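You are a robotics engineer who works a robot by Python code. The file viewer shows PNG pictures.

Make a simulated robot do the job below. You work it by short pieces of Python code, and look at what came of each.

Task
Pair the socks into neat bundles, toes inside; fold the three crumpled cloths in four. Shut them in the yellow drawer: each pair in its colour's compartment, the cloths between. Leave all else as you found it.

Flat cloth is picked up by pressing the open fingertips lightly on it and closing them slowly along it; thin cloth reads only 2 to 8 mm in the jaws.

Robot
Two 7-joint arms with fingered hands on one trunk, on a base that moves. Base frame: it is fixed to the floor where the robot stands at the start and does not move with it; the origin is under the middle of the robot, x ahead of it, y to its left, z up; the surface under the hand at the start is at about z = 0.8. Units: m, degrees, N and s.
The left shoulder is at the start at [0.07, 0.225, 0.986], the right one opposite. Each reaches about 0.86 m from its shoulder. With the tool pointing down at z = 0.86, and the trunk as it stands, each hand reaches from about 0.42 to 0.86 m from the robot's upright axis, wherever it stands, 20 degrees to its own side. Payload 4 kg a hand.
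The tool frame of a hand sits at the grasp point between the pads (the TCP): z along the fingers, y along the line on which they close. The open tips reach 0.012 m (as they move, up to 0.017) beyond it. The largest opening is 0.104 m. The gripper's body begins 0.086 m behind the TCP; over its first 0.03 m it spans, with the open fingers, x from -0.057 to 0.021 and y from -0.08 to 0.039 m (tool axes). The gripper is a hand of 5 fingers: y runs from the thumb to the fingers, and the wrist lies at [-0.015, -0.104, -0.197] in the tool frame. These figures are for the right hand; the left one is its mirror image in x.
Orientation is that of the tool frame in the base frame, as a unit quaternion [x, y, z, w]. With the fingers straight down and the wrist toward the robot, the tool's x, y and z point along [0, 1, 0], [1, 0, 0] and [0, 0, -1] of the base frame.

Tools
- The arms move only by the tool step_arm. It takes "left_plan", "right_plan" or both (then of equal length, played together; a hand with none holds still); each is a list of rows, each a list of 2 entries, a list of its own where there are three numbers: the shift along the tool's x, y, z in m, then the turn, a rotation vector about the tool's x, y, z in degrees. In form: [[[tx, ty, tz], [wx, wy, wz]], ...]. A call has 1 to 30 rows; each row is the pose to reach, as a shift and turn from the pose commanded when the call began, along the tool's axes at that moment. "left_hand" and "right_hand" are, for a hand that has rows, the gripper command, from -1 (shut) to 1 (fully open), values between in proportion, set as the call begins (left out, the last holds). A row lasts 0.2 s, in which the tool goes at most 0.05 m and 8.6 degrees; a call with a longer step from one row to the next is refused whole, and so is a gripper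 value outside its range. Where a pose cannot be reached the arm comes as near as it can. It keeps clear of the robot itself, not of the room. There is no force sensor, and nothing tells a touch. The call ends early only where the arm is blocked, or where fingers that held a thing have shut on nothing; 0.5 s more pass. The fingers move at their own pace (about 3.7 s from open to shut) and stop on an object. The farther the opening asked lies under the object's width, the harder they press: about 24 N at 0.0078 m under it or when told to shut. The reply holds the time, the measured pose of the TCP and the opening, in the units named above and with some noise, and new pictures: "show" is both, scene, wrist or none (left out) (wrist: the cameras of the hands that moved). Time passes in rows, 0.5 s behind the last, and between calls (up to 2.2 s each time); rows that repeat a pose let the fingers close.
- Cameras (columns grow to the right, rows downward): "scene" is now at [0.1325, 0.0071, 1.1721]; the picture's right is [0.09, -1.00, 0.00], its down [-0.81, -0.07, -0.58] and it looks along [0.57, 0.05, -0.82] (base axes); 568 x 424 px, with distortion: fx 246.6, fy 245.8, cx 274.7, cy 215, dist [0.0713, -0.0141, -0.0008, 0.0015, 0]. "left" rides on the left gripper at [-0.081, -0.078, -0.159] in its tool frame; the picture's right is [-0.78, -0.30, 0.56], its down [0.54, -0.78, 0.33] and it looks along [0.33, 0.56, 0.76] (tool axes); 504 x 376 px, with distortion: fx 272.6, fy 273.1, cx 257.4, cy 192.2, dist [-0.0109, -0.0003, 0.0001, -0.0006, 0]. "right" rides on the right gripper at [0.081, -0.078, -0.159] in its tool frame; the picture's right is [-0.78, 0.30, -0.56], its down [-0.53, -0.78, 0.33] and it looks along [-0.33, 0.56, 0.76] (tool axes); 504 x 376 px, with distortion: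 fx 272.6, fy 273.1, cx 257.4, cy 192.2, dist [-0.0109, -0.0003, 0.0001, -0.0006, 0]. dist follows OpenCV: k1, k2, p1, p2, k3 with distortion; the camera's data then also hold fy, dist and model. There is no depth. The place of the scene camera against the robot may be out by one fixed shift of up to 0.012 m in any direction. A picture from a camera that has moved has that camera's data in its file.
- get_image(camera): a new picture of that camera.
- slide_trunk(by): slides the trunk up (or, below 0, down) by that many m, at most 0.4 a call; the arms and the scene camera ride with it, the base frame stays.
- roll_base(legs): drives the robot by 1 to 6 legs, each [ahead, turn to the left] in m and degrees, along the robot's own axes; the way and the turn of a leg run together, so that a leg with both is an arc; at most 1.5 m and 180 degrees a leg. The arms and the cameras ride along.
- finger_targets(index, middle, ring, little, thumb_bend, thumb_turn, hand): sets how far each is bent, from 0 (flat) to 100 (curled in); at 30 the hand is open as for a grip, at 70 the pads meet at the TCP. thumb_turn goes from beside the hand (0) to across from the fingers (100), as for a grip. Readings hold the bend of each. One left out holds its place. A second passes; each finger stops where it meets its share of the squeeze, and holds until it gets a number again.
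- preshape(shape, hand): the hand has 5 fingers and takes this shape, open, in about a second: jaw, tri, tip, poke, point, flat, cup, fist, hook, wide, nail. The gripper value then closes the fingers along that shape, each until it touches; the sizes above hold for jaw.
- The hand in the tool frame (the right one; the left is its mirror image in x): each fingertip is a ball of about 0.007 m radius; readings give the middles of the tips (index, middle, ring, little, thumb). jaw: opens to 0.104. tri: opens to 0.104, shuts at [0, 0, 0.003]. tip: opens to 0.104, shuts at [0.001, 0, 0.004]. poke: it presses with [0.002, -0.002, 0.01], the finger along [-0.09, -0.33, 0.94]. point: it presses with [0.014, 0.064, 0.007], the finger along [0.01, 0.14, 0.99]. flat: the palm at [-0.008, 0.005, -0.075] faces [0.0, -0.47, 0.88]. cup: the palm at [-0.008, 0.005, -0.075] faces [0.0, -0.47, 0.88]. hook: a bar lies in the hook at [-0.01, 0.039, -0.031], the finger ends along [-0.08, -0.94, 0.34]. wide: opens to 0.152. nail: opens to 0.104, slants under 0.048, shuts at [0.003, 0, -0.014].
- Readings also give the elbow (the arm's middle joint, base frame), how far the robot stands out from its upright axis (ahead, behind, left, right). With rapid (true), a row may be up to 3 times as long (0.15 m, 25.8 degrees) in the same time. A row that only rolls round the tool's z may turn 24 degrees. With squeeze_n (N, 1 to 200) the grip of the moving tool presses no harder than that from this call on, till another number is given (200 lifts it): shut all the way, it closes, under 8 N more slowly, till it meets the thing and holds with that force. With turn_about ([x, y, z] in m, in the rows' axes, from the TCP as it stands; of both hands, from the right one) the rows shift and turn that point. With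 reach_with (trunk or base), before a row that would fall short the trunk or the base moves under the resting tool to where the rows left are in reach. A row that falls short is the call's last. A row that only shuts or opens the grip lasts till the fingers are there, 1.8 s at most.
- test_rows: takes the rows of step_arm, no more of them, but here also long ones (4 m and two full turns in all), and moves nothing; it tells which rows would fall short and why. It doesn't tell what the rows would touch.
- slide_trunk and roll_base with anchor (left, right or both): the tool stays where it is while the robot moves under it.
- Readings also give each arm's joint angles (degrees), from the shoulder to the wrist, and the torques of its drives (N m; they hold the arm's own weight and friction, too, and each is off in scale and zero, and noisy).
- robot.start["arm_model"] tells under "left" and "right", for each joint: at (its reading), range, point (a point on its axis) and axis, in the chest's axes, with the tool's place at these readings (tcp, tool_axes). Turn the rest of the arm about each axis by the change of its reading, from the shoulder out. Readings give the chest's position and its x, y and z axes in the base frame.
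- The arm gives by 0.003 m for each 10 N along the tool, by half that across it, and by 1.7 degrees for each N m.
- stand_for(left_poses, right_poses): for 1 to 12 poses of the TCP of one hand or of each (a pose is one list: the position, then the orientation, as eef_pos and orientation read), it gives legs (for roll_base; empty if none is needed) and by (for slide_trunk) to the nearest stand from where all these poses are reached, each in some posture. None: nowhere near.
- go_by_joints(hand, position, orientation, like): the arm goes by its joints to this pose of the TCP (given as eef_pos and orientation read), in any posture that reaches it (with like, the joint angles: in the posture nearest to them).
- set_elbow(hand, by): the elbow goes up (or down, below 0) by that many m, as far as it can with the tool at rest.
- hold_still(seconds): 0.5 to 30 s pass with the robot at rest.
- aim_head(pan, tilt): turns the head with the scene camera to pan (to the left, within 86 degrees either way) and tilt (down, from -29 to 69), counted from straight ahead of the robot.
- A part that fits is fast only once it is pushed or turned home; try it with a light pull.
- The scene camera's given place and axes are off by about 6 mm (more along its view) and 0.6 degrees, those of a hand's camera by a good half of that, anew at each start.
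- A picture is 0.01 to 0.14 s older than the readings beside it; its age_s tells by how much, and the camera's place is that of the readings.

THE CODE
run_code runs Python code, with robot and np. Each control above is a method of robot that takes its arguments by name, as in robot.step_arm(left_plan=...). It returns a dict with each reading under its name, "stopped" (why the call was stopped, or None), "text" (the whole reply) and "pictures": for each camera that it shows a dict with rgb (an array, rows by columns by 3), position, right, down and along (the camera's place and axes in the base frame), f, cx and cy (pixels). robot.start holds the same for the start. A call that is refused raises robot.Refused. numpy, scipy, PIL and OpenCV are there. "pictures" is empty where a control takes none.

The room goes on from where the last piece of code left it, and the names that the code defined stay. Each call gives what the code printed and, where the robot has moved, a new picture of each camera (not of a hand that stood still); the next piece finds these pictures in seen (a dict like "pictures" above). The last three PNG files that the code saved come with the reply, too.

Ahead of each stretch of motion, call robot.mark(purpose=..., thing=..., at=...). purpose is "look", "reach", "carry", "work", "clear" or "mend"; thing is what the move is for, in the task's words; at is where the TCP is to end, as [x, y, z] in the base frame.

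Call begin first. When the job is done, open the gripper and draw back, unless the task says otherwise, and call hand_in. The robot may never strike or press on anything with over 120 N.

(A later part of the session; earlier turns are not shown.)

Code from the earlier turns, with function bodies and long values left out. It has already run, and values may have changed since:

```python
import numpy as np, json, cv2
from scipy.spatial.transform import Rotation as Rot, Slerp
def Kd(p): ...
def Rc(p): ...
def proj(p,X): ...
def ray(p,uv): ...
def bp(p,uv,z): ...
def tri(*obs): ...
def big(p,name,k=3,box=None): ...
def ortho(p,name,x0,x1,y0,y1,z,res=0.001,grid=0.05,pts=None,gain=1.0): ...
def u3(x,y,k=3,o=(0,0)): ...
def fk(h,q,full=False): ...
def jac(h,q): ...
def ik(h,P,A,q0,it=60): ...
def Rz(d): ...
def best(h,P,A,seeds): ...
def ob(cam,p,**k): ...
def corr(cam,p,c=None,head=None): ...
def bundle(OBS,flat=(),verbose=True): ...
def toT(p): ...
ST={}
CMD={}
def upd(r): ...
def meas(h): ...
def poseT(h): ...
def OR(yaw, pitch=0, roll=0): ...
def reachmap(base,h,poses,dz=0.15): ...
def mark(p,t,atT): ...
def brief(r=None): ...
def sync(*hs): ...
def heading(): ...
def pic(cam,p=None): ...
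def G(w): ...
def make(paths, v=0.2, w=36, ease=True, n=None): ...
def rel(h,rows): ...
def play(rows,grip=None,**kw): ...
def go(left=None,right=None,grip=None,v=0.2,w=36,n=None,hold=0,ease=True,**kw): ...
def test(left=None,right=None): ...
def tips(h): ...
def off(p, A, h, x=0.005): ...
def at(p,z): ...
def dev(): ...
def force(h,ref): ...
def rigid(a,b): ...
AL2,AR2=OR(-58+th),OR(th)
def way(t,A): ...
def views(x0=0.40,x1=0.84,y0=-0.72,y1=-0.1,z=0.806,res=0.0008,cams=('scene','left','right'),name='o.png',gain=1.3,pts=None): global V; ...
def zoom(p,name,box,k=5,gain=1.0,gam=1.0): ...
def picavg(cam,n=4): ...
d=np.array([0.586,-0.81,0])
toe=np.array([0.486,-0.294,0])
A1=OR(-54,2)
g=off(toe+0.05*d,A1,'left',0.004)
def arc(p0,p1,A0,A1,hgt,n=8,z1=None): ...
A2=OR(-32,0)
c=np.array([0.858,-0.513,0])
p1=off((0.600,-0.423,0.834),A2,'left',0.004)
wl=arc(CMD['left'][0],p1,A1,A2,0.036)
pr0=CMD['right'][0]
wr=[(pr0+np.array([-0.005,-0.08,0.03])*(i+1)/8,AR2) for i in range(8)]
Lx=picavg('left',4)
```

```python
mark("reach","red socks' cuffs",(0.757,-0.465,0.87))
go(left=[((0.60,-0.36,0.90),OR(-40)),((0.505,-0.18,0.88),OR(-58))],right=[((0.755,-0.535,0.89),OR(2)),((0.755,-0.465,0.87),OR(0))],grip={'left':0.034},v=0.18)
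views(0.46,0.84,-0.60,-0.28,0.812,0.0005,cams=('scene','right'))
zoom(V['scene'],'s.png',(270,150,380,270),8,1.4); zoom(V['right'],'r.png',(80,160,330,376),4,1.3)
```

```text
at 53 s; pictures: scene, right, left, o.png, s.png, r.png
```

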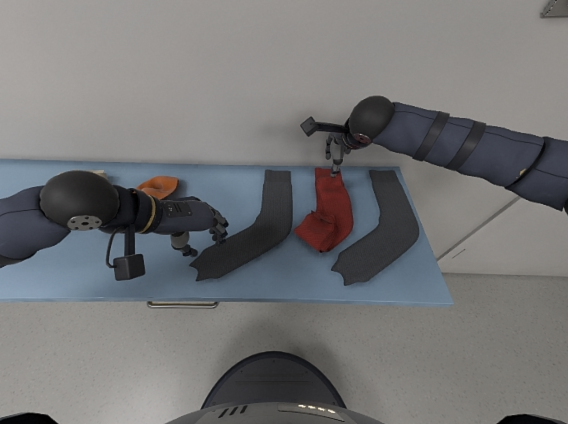

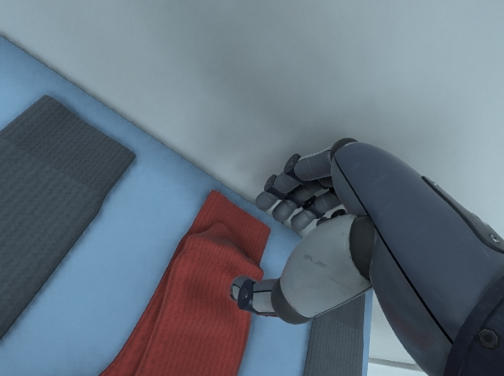

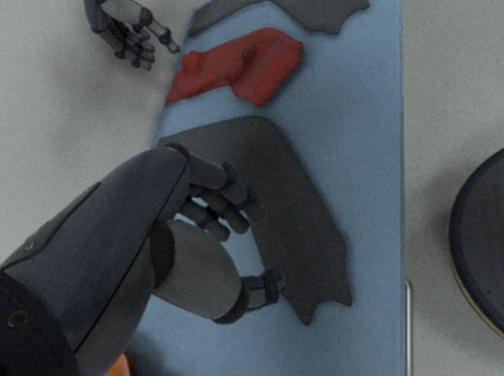

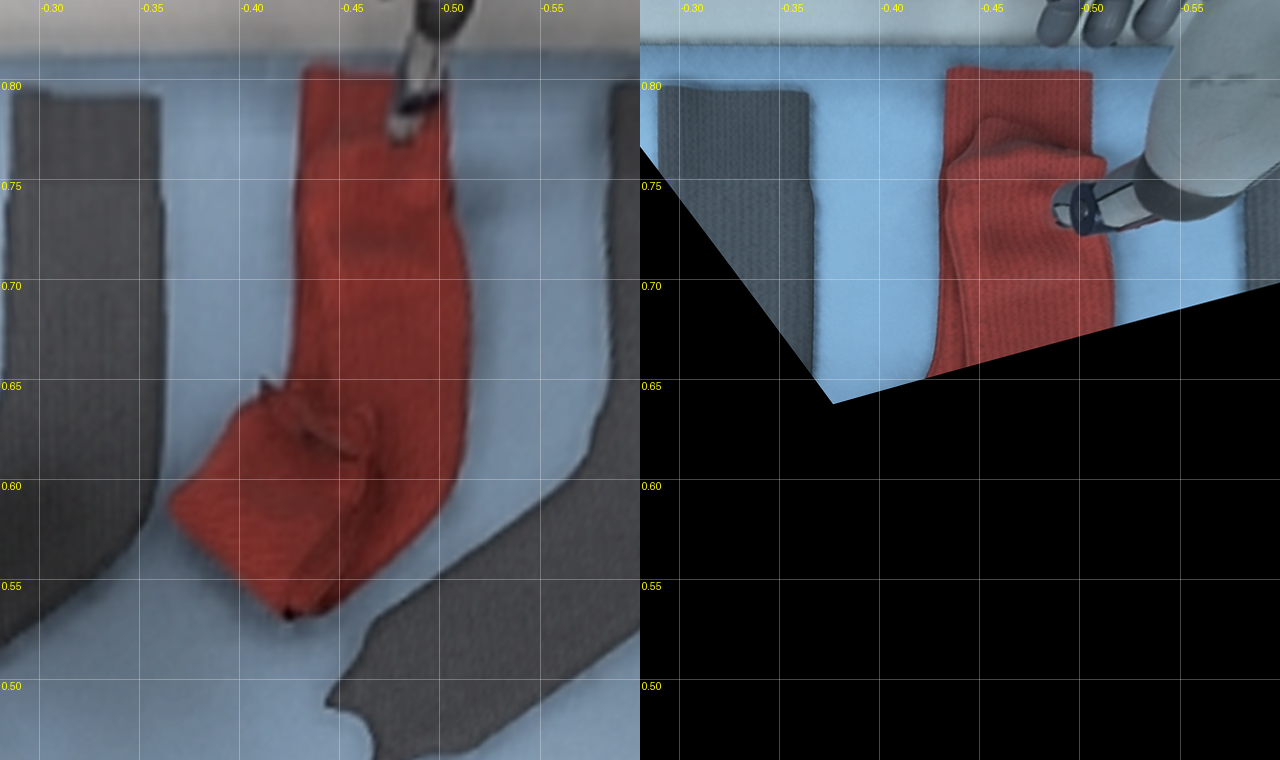

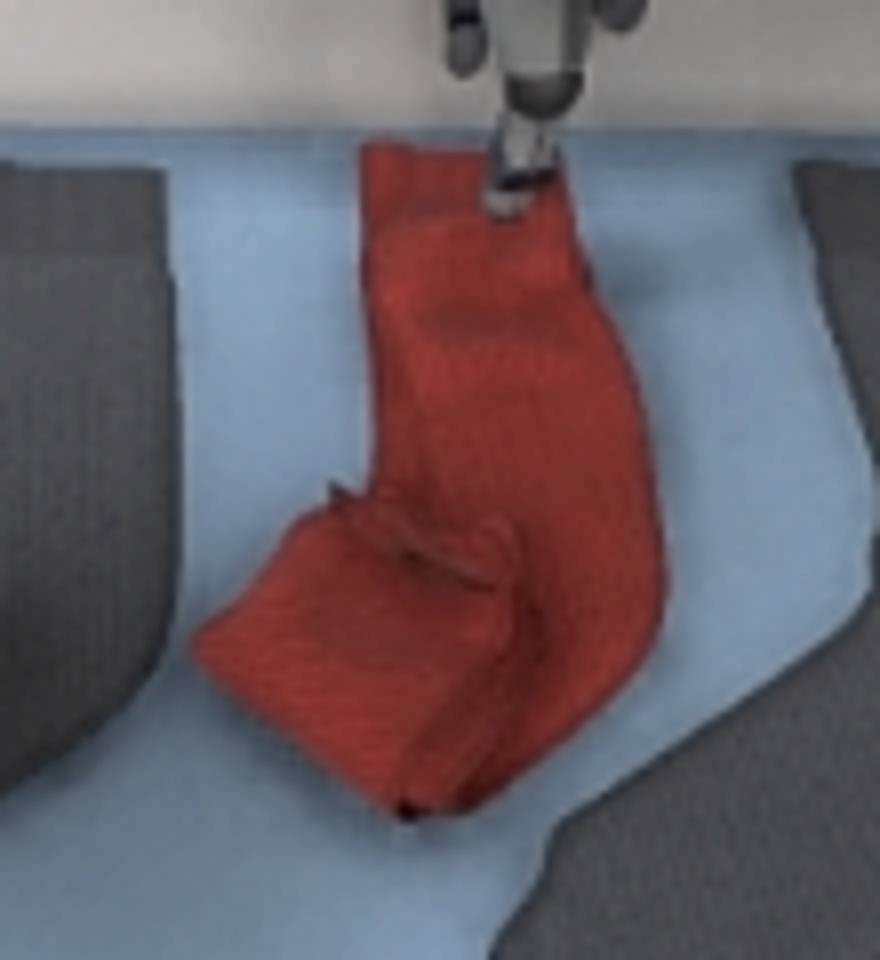

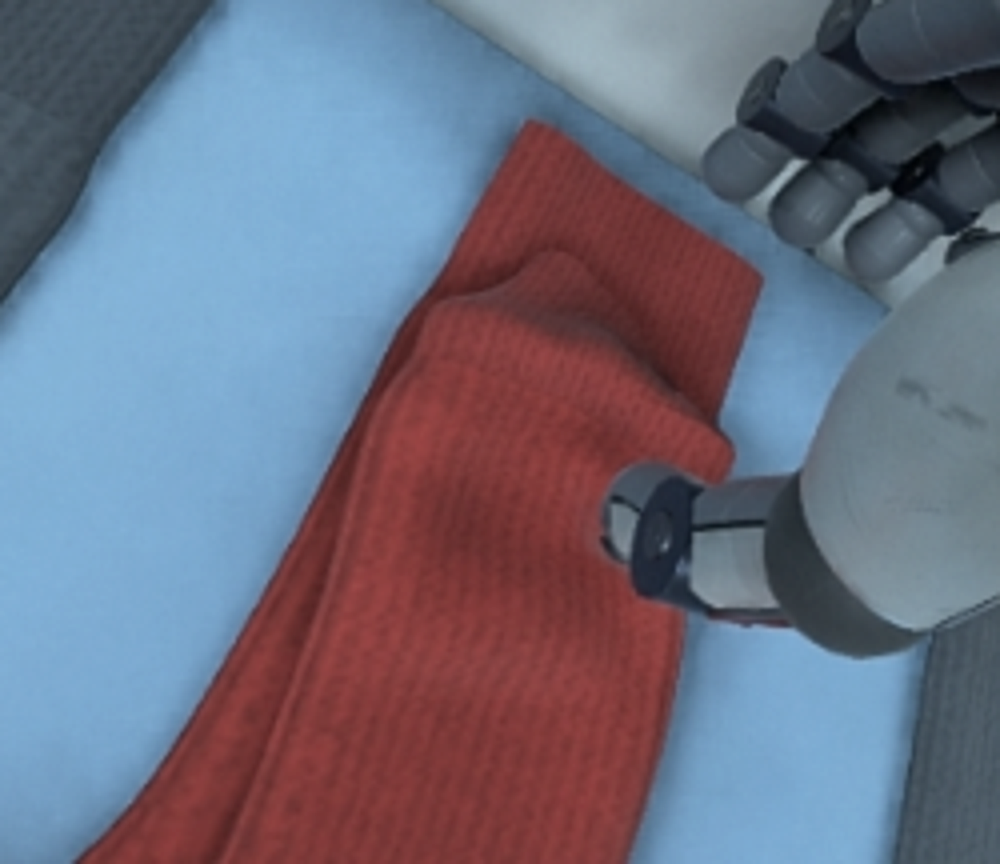

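```python
A1=OR(0,-1); g=np.array([0.768,-0.466,0.8135]); A2=OR(-33); c=np.array([-0.83,0.558,0])
p1=off((0.600,-0.428,0.846),A2,'right',0.004)
test(right=[(g,A1),(p1,A2),(p1+0.09*c,A2)])
mark("reach","red socks' cuffs",g)
go(right=[(at(g,0.845),A1),(g,A1)],v=0.07,grip={'right':0.04})
dev()
mark("work","red socks' cuffs",p1)
go(right=[(g-[0.02,0,0],A1)],n=7,ease=False,hold=1,grip={'right':0})
dev()
zoom(pic('right'),'r.png',(130,160,380,376),4,1.3)
```

```text
every row is in reach
right fingertips at the last pose, as now bent (base frame): [[0.635, -0.24, 0.842], [0.629, -0.257, 0.842], [0.624, -0.272, 0.846], [0.621, -0.286, 0.858], [0.571, -0.225, 0.843]]
left dev mm [-1.6 -0.6  0.9] deg [ 0.02 -0.11  0.16] w 0.0358 tau [5.83, 4.25, 5.75, 2.27, -0.19, 0.54, 0.21] bend [57.0, 57.0, 57.0, 57.0, 56.0, 100.0]
right dev mm [-1.3 -0.4  1.1] deg [ 0.01 -0.27 -0.19] w 0.0384 tau [15.7, 1.29, 5.7, -0.3, -1.0, 0.51, 0.06] bend [54.0, 55.0, 55.0, 54.0, 55.0, 100.0]
left dev mm [-0.9 -0.3  0.3] deg [0.   0.   0.16] w 0.0358 tau [6.13, 4.16, 5.73, 2.22, -0.17, 0.53, 0.22] bend [57.0, 57.0, 57.0, 57.0, 56.0, 100.0]
right dev mm [-0.   0.4  1.7] deg [ 0.14  0.13 -0.1 ] w 0.0 tau [13.53, 1.62, 4.86, 0.62, -0.31, 0.06, 0.01] bend [68.0, 70.0, 72.0, 72.0, 70.0, 100.0]
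at 57 s; pictures: scene, right, r.png
```

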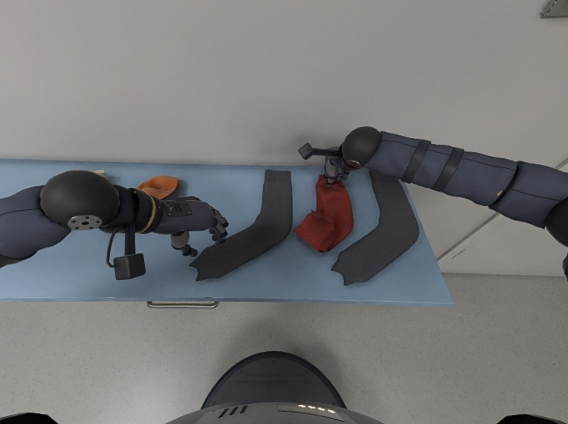

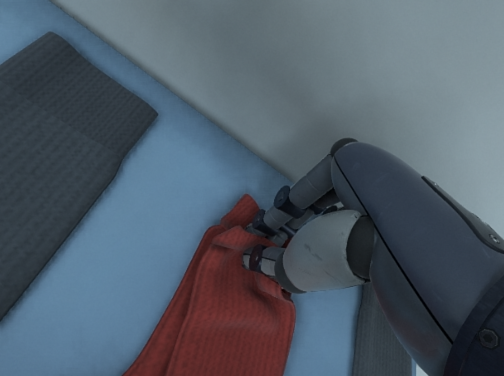

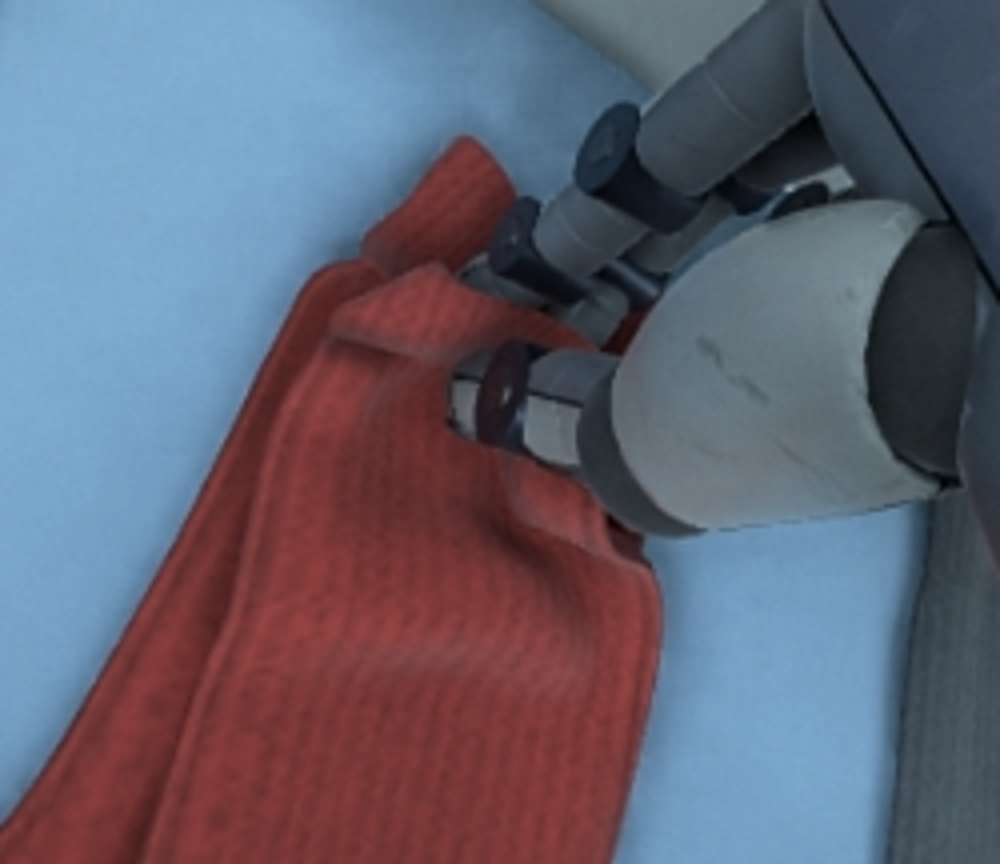

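```python
go(right=arc(CMD['right'][0],p1,A1,A2,0.055),v=0.09)
dev()
zoom(pic('right'),'r.png',(80,126,380,376),4,1.3); zoom(picavg('left'),'l.png',(130,0,350,150),6,1.8)
```

```text
left dev mm [-0.6 -0.3  0.1] deg [0.   0.   0.16] w 0.0358 tau [6.27, 4.33, 5.79, 2.31, -0.14, 0.49, 0.22] bend [57.0, 57.0, 57.0, 57.0, 56.0, 100.0]
right dev mm [-0.3  0.3 -0.4] deg [ 0.08 -0.21  0.04] w 0.0 tau [13.75, 0.75, 5.64, 0.81, -0.54, -0.35, 0.0] bend [68.0, 70.0, 72.0, 72.0, 70.0, 100.0]
at 60 s; pictures: scene, right, r.png, l.png
```

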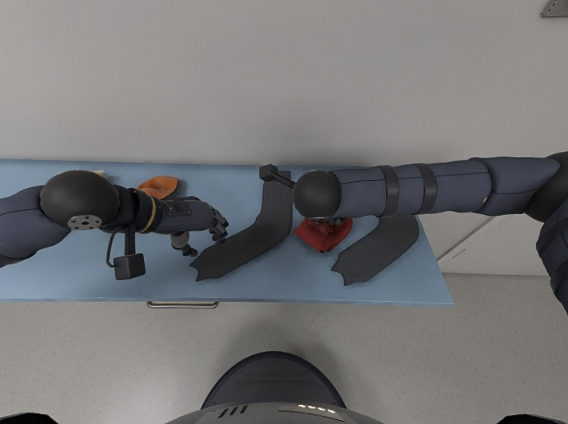

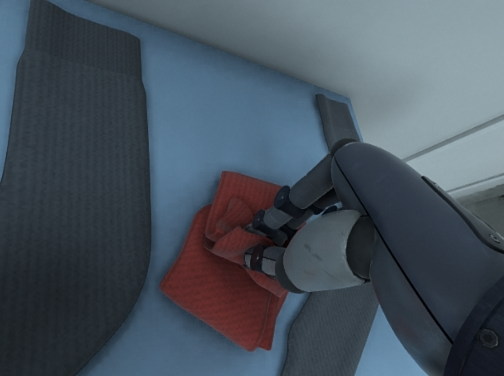

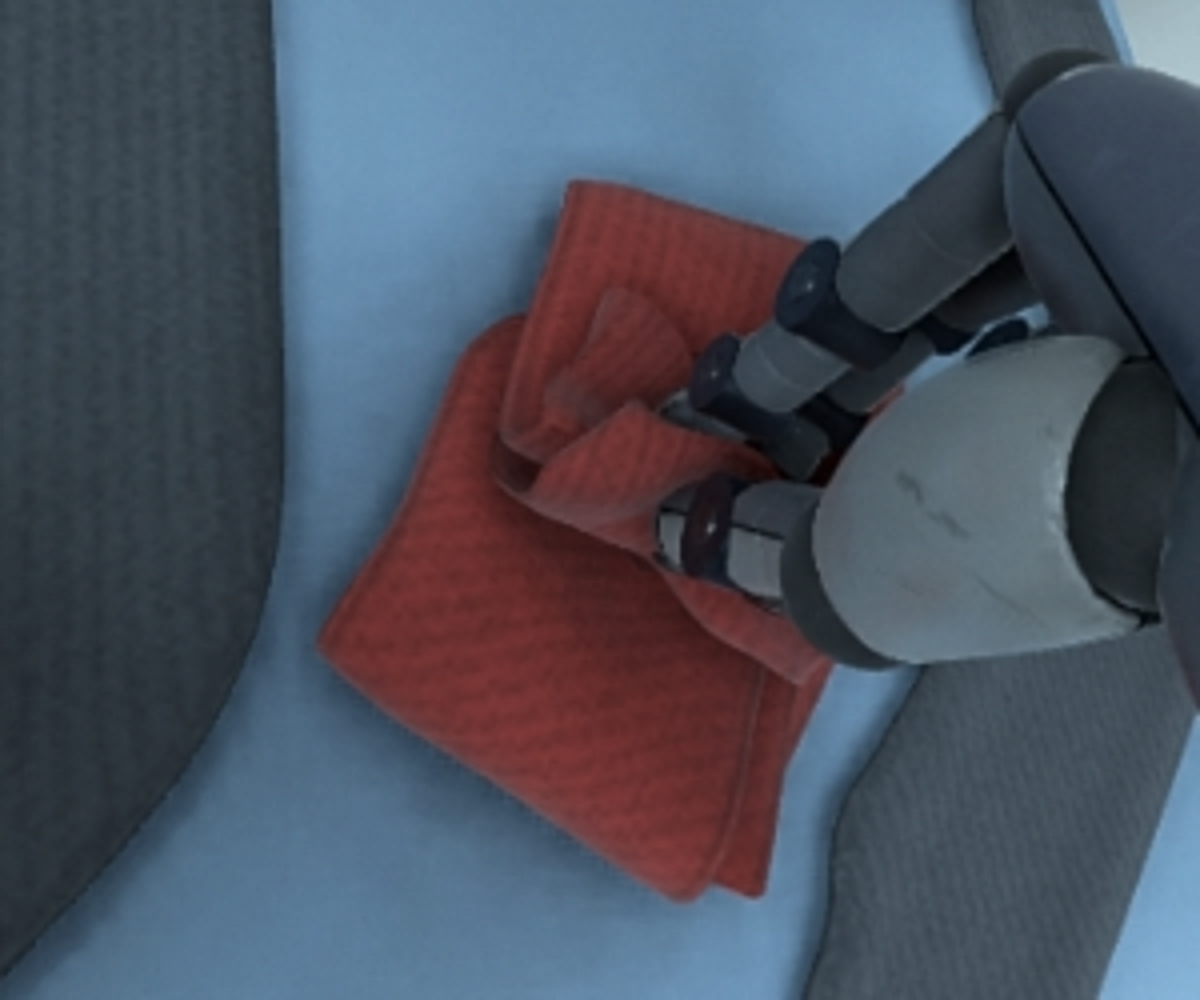

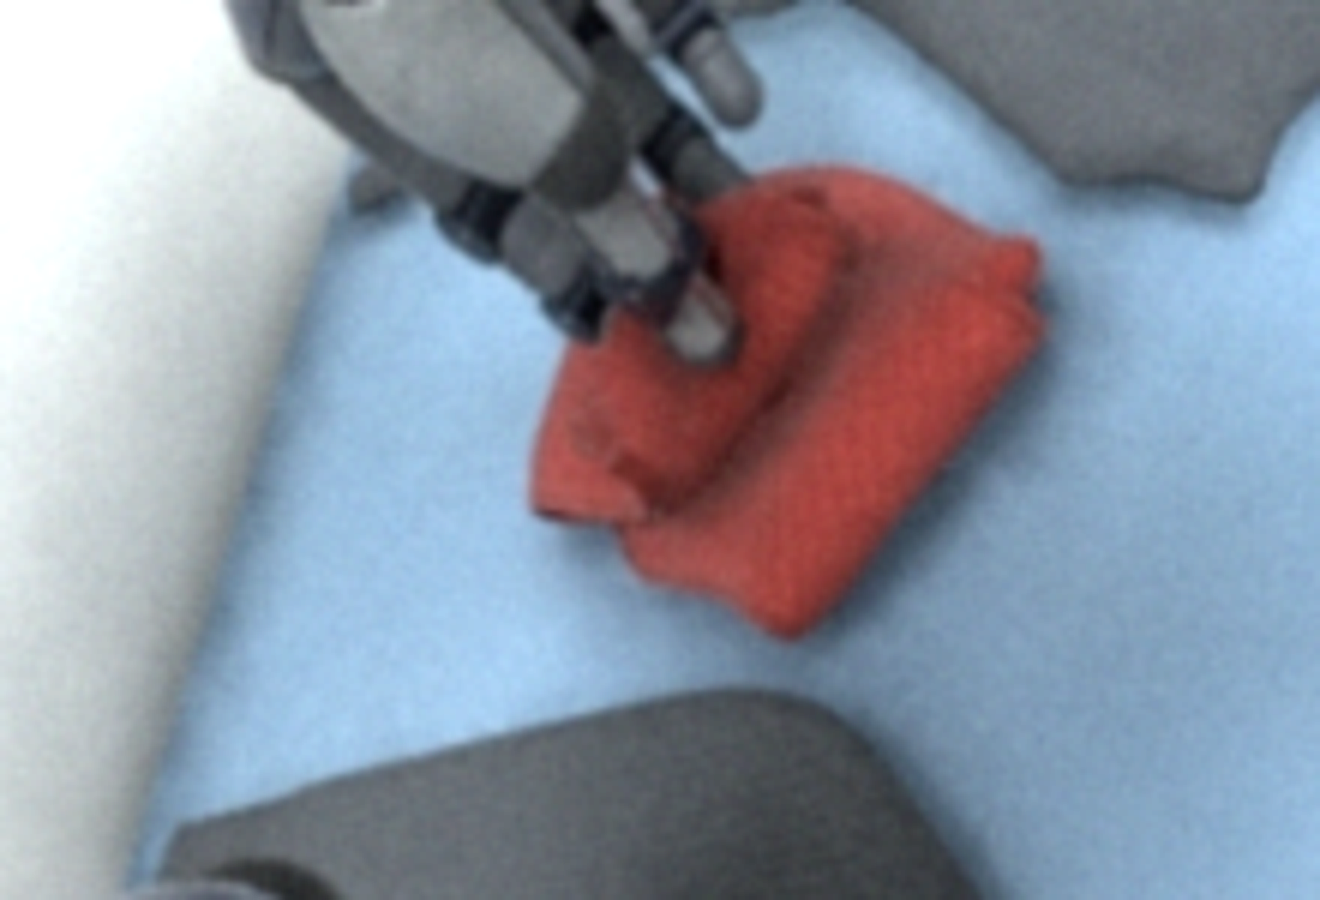

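```python
Rx,Lx,Sx=pic('right'),pic('left'),pic('scene')
print(tri((Rx,u3(322,645,4,(80,126))),(Lx,u3(790,630,6,(130,0)))))
print(tri((Rx,u3(572,184,4,(80,126))),(Lx,u3(537,505,6,(130,0)))))
print(tri((Rx,u3(685,898,4,(80,126))),(Lx,u3(1040,325,6,(130,0)))))
print(tri((Rx,u3(762,893,4,(80,126))),(Lx,u3(1033,245,6,(130,0)))))
print(tri((Rx,u3(485,330,4,(80,126))),(Lx,u3(635,570,6,(130,0)))))
```

```text
(array([ 0.5837, -0.3659,  0.8105]), [0.0011, 0.0011])
(array([ 0.6693, -0.4234,  0.814 ]), [0.0013, 0.0013])
(array([ 0.5306, -0.4236,  0.8146]), [0.0023, 0.0023])
(array([ 0.5292, -0.4343,  0.824 ]), [0.0019, 0.0019])
(array([ 0.6401, -0.4034,  0.8039]), [0.002, 0.002])
at 60 s; pictures: none, as the robot has not moved
```

```python
p2=at(p1+0.013*c+0.004*np.array([0.558,0.83,0]),0.832)
mark("work","red socks' cuffs",at(p2+0.075*c,0.83))
go(right=[(p2,A2)],v=0.05)
go(right=[(at(p2+0.028*c,0.829),A2)],n=8,ease=False,grip={'right':0.05})
go(right=[(at(p2+0.05*c,0.828),A2),(at(p2+0.075*c,0.829),A2)],v=0.05)
dev()
zoom(pic('right'),'r.png',(80,100,380,350),4,1.3); zoom(picavg('left'),'l.png',(130,0,350,150),6,1.8)
```

```text
left dev mm [-0.6 -0.6  0.2] deg [0.   0.   0.16] w 0.0358 tau [5.87, 4.29, 5.56, 2.27, -0.17, 0.54, 0.21] bend [57.0, 57.0, 57.0, 57.0, 56.0, 100.0]
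right dev mm [-0.1 -0.4  0.3] deg [-0.02 -0.26  0.2 ] w 0.0499 tau [12.77, 0.06, 4.52, 0.48, -0.22, -0.51, 0.05] bend [51.0, 51.0, 51.0, 51.0, 52.0, 100.0]
at 65 s; pictures: scene, right, r.png, l.png
```

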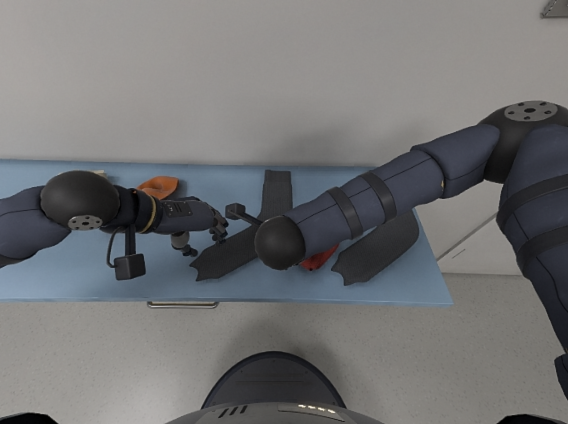

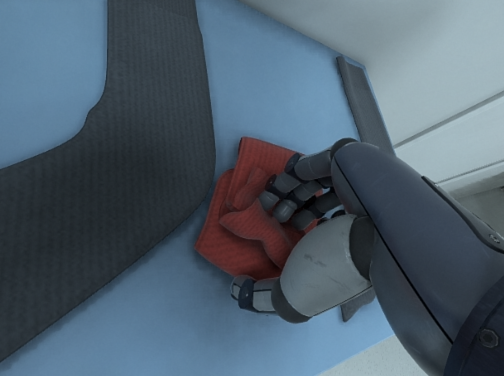

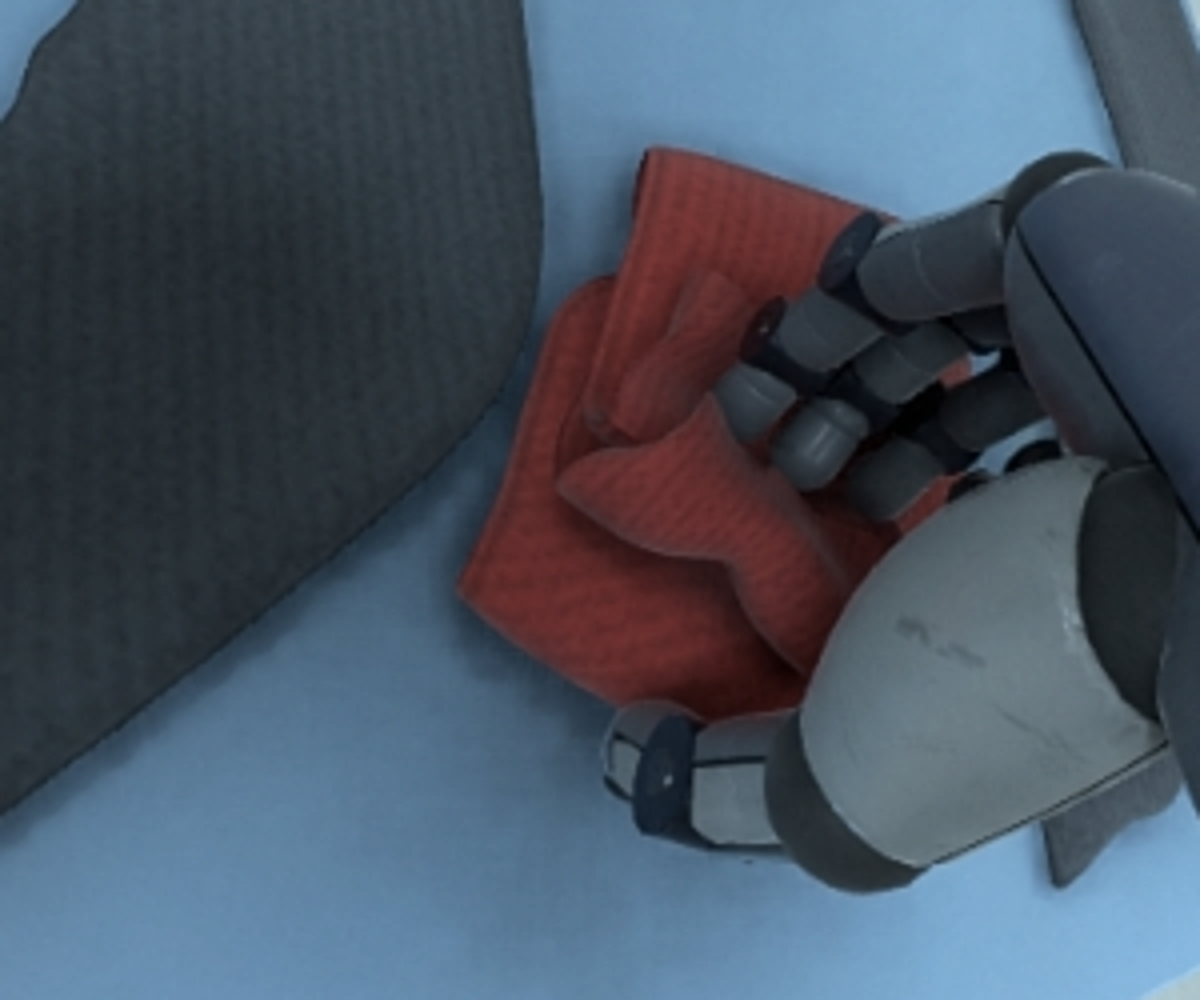

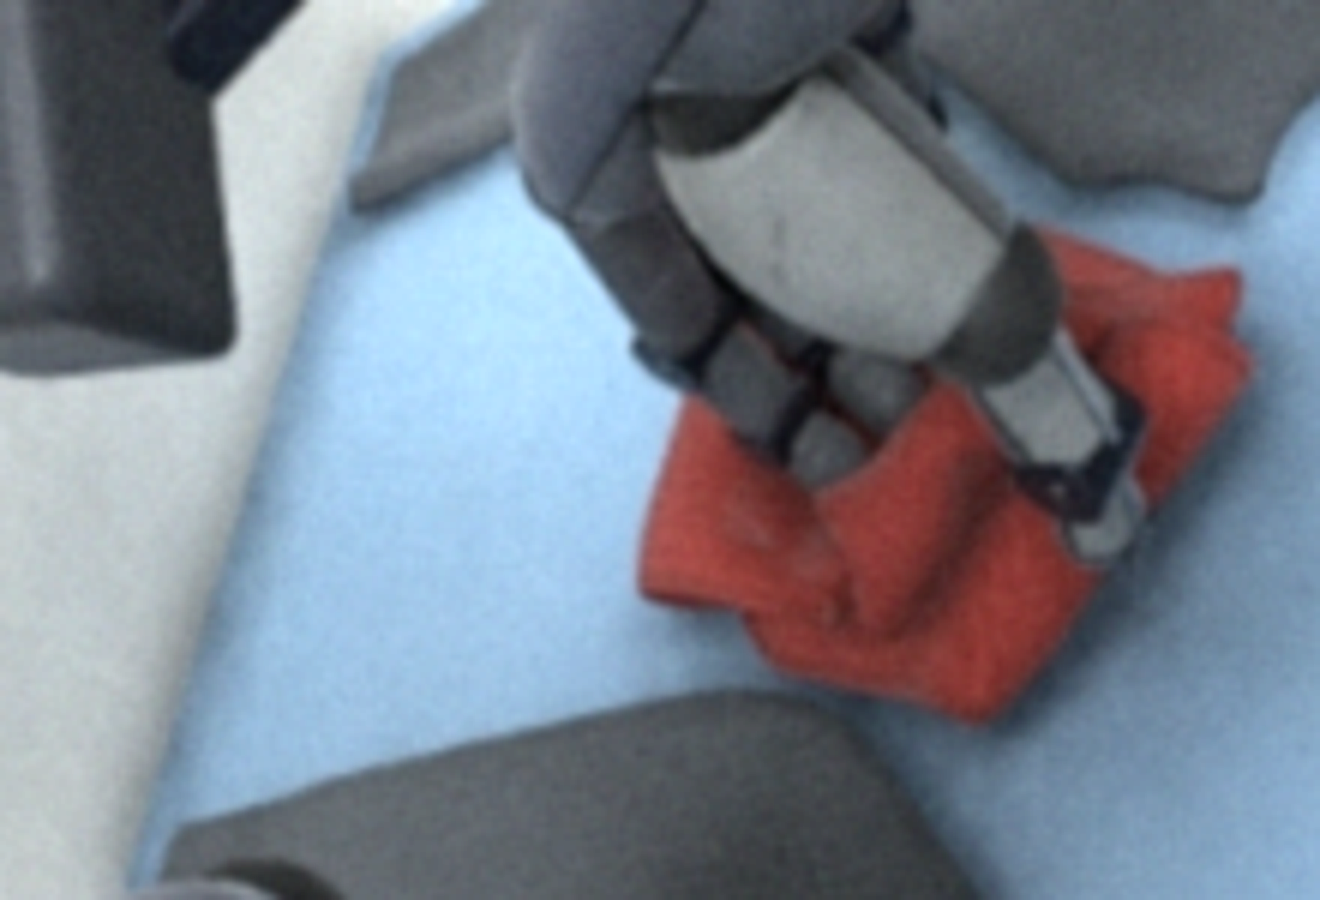

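```python
mark("clear","red socks",at(p2+0.03*c,0.885))
go(right=[(at(p2+0.075*c,0.855),A2),(at(p2+0.03*c,0.885),OR(-25))],v=0.12)
Rx,Lx,Sx=pic('right'),picavg('left'),pic('scene')
zoom(Rx,'r.png',(120,190,340,376),6,1.3); zoom(Lx,'l.png',(200,0,380,150),7,1.8); zoom(Sx,'s.png',(270,180,380,280),8,1.4)
```

```text
at 66 s; pictures: scene, right, r.png, l.png, s.png
```

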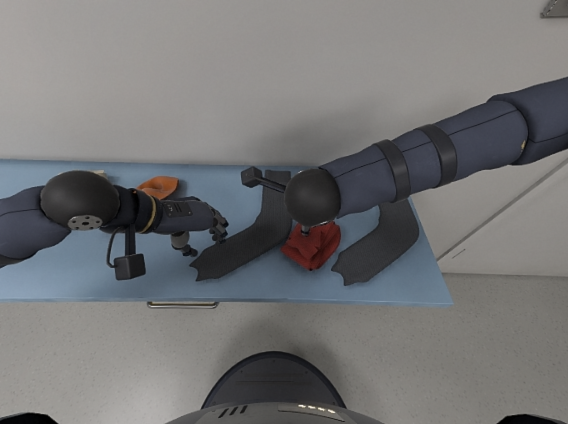

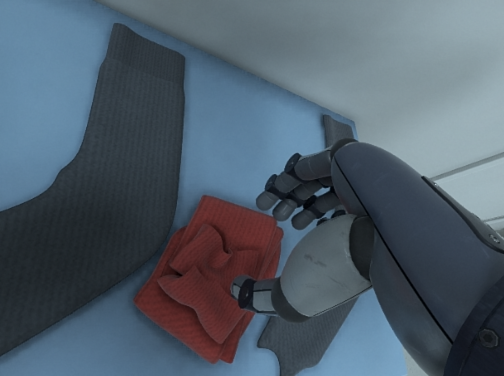

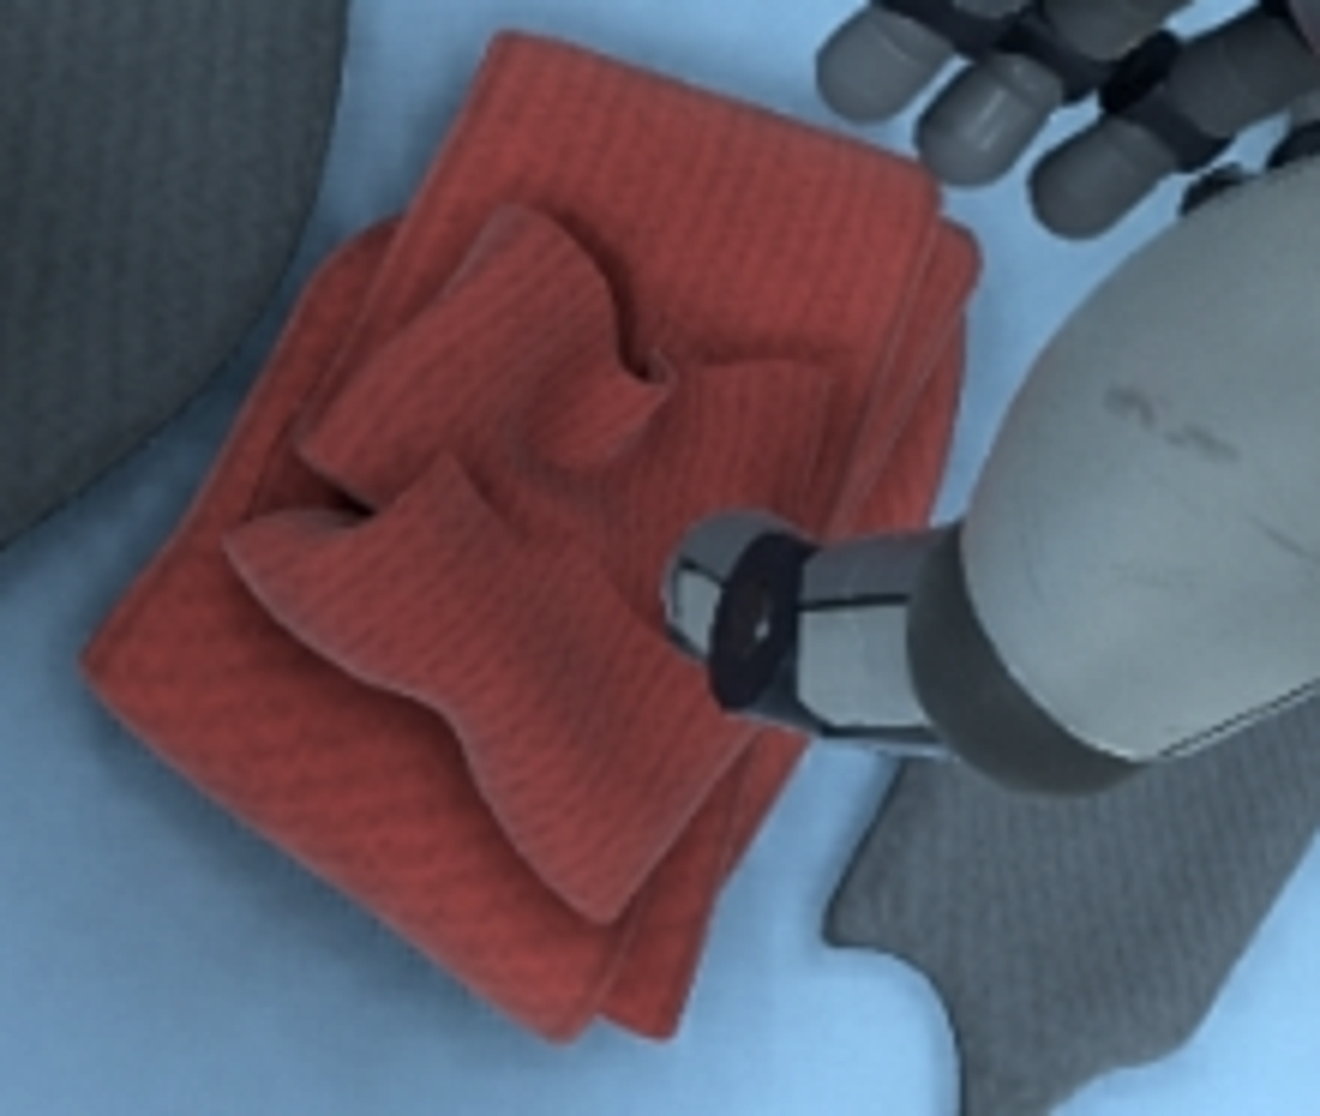

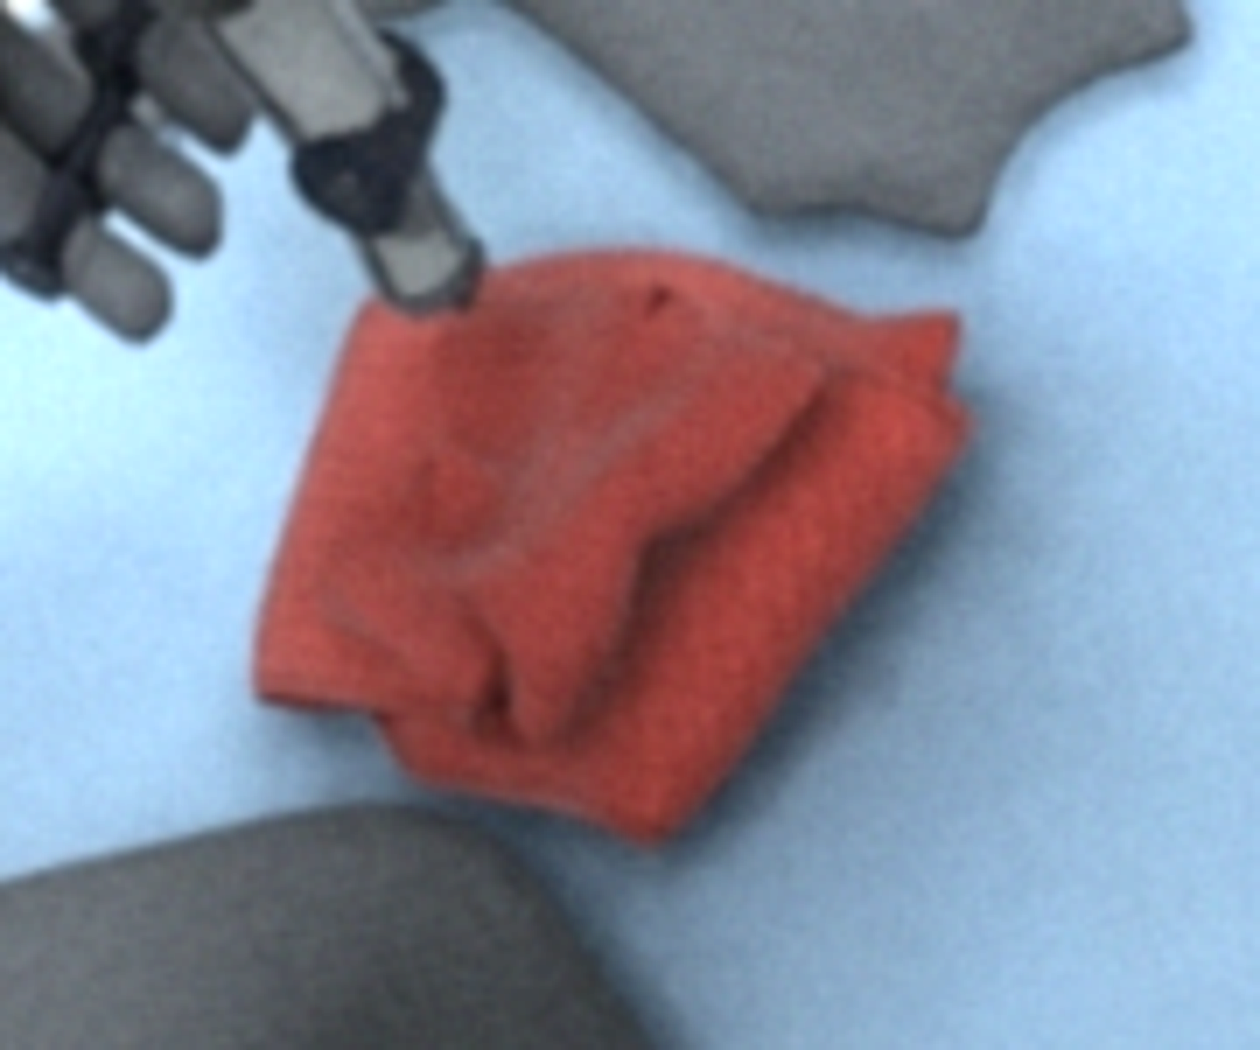

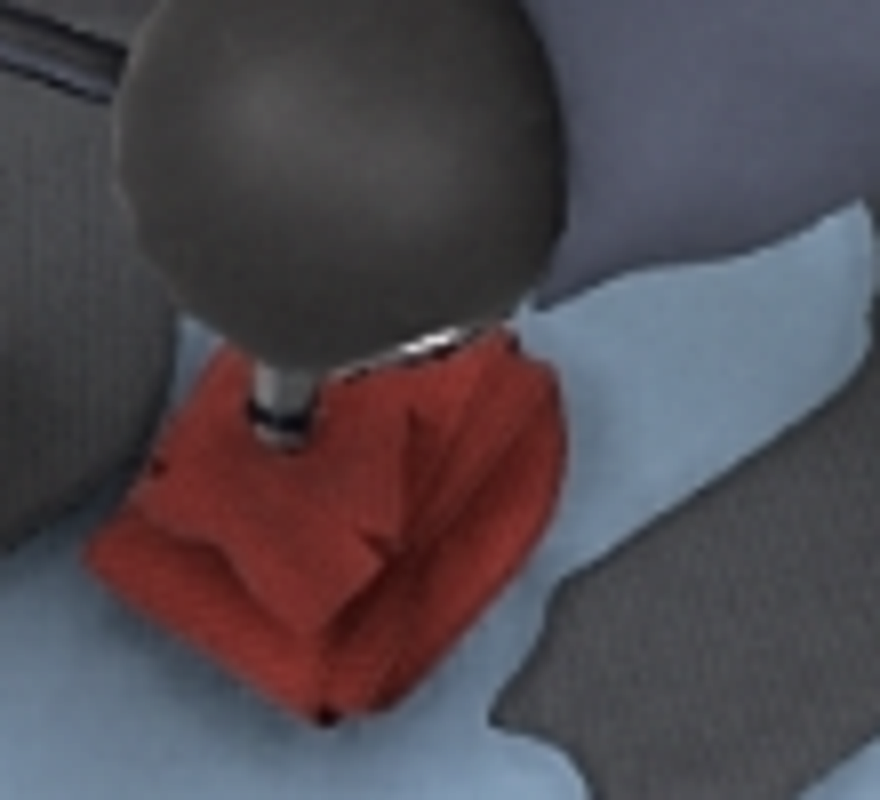

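```python
ro=lambda x,y:(Rx,u3(x,y,6,(120,190))); lo=lambda x,y:(Lx,u3(x,y,7,(200,0))); so=lambda x,y:(Sx,u3(x,y,8,(270,180)))
print('wave',tri(ro(665,370),lo(440,458)))
print('left corner',tri(ro(515,207),lo(325,597)))
print('right corner',tri(ro(832,370),so(412,410)))
print('top cuff left',tri(ro(450,455),lo(470,585)))
print('top fold left',tri(ro(226,540),lo(540,735)))
print('top fold right',tri(ro(605,920),lo(822,370),so(320,632)))
print('toe fold l',tri(ro(82,665),lo(655,840),so(85,555)))
print('toe fold r',tri(ro(565,1040),lo(970,425)))
print('cuff fold l',tri(ro(500,35),lo(258,690)))
print('cuff fold r',tri(ro(935,180),lo(365,310),so(505,330)))
ortho(Rx,'o.png',0.48,0.68,-0.50,-0.32,0.822,0.0002,grid=0.02,gain=1.3)
```

```text
wave (array([ 0.5708, -0.4011,  0.8374]), [0.0016, 0.0016])
left corner (array([ 0.5922, -0.3791,  0.8361]), [0.001, 0.001])
right corner (array([ 0.5687, -0.4246,  0.8452]), [0.0012, 0.0012])
top cuff left (array([ 0.5584, -0.3695,  0.8381]), [0.0014, 0.0014])
top fold left (array([ 0.5489, -0.3459,  0.8255]), [0.0008, 0.0008])
top fold right (array([ 0.5024, -0.3942,  0.8338]), [0.001, 0.001, 0.0011])
toe fold l (array([ 0.5353, -0.3324,  0.8111]), [0.0016, 0.0014, 0.0018])
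toe fold r (array([ 0.4859, -0.3975,  0.8121]), [0.002, 0.002])
cuff fold l (array([ 0.6268, -0.3856,  0.8135]), [0.0013, 0.0013])
cuff fold r (array([ 0.6064, -0.4584,  0.8286]), [0.0018, 0.0014, 0.0007])
at 66 s; pictures: o.png
```

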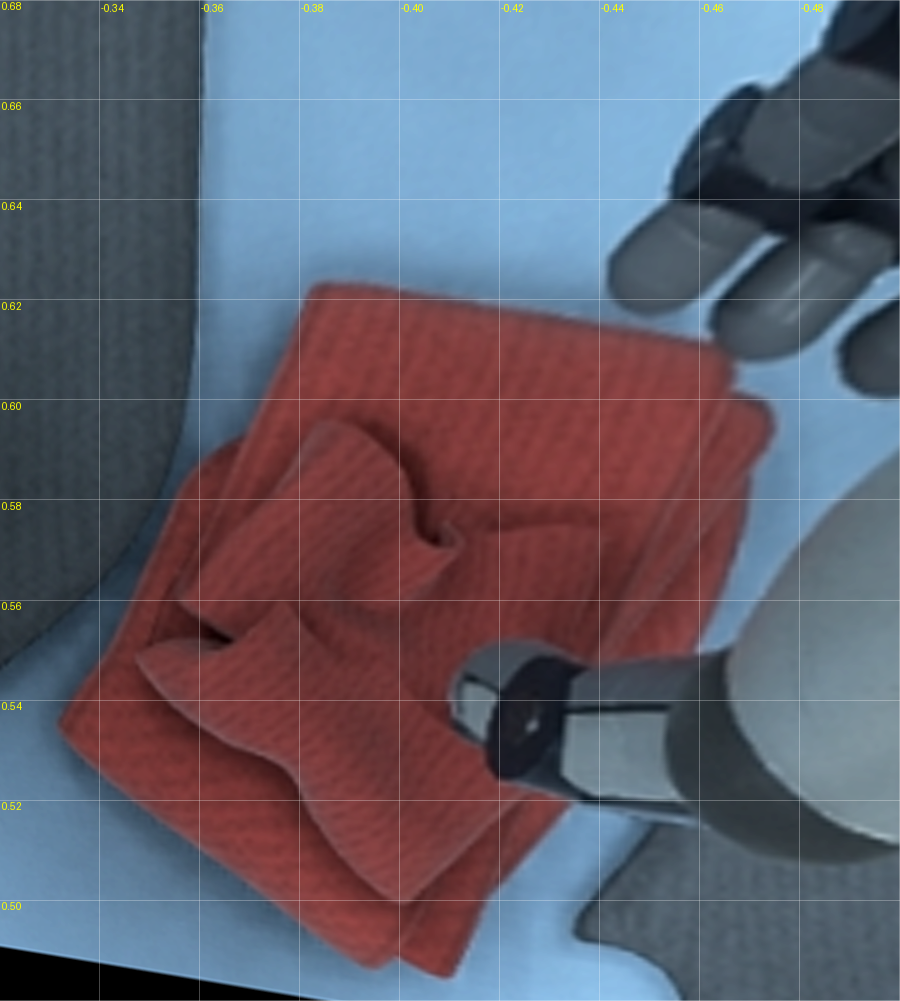

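```python
A1=OR(52); g=np.array([0.566,-0.398,0.8375])
mark("mend","red socks' cuffs",g)
go(right=[(at(g,0.87),A1)],grip={'right':0.026},w=40)
go(right=[(g,A1)],v=0.06)
zoom(pic('right'),'r0.png',(120,150,340,376),4,1.3)
go(right=[(g,A1)],n=1,hold=3,grip={'right':0})
dev()
zoom(pic('right'),'r.png',(120,150,340,376),4,1.3); zoom(picavg('left'),'l.png',(200,0,380,150),6,1.8)
```

```text
left dev mm [-0.6 -0.5  0.2] deg [0.   0.   0.16] w 0.0358 tau [6.06, 4.18, 5.73, 2.3, -0.19, 0.52, 0.21] bend [57.0, 57.0, 57.0, 57.0, 56.0, 100.0]
right dev mm [ 0.1 -0.6 -0. ] deg [-0.05 -0.1  -0.23] w 0.0 tau [12.61, -0.94, 5.37, -0.47, -0.35, 0.43, 0.0] bend [66.0, 72.0, 72.0, 72.0, 70.0, 100.0]
at 73 s; pictures: scene, right, r0.png, r.png, l.png
```

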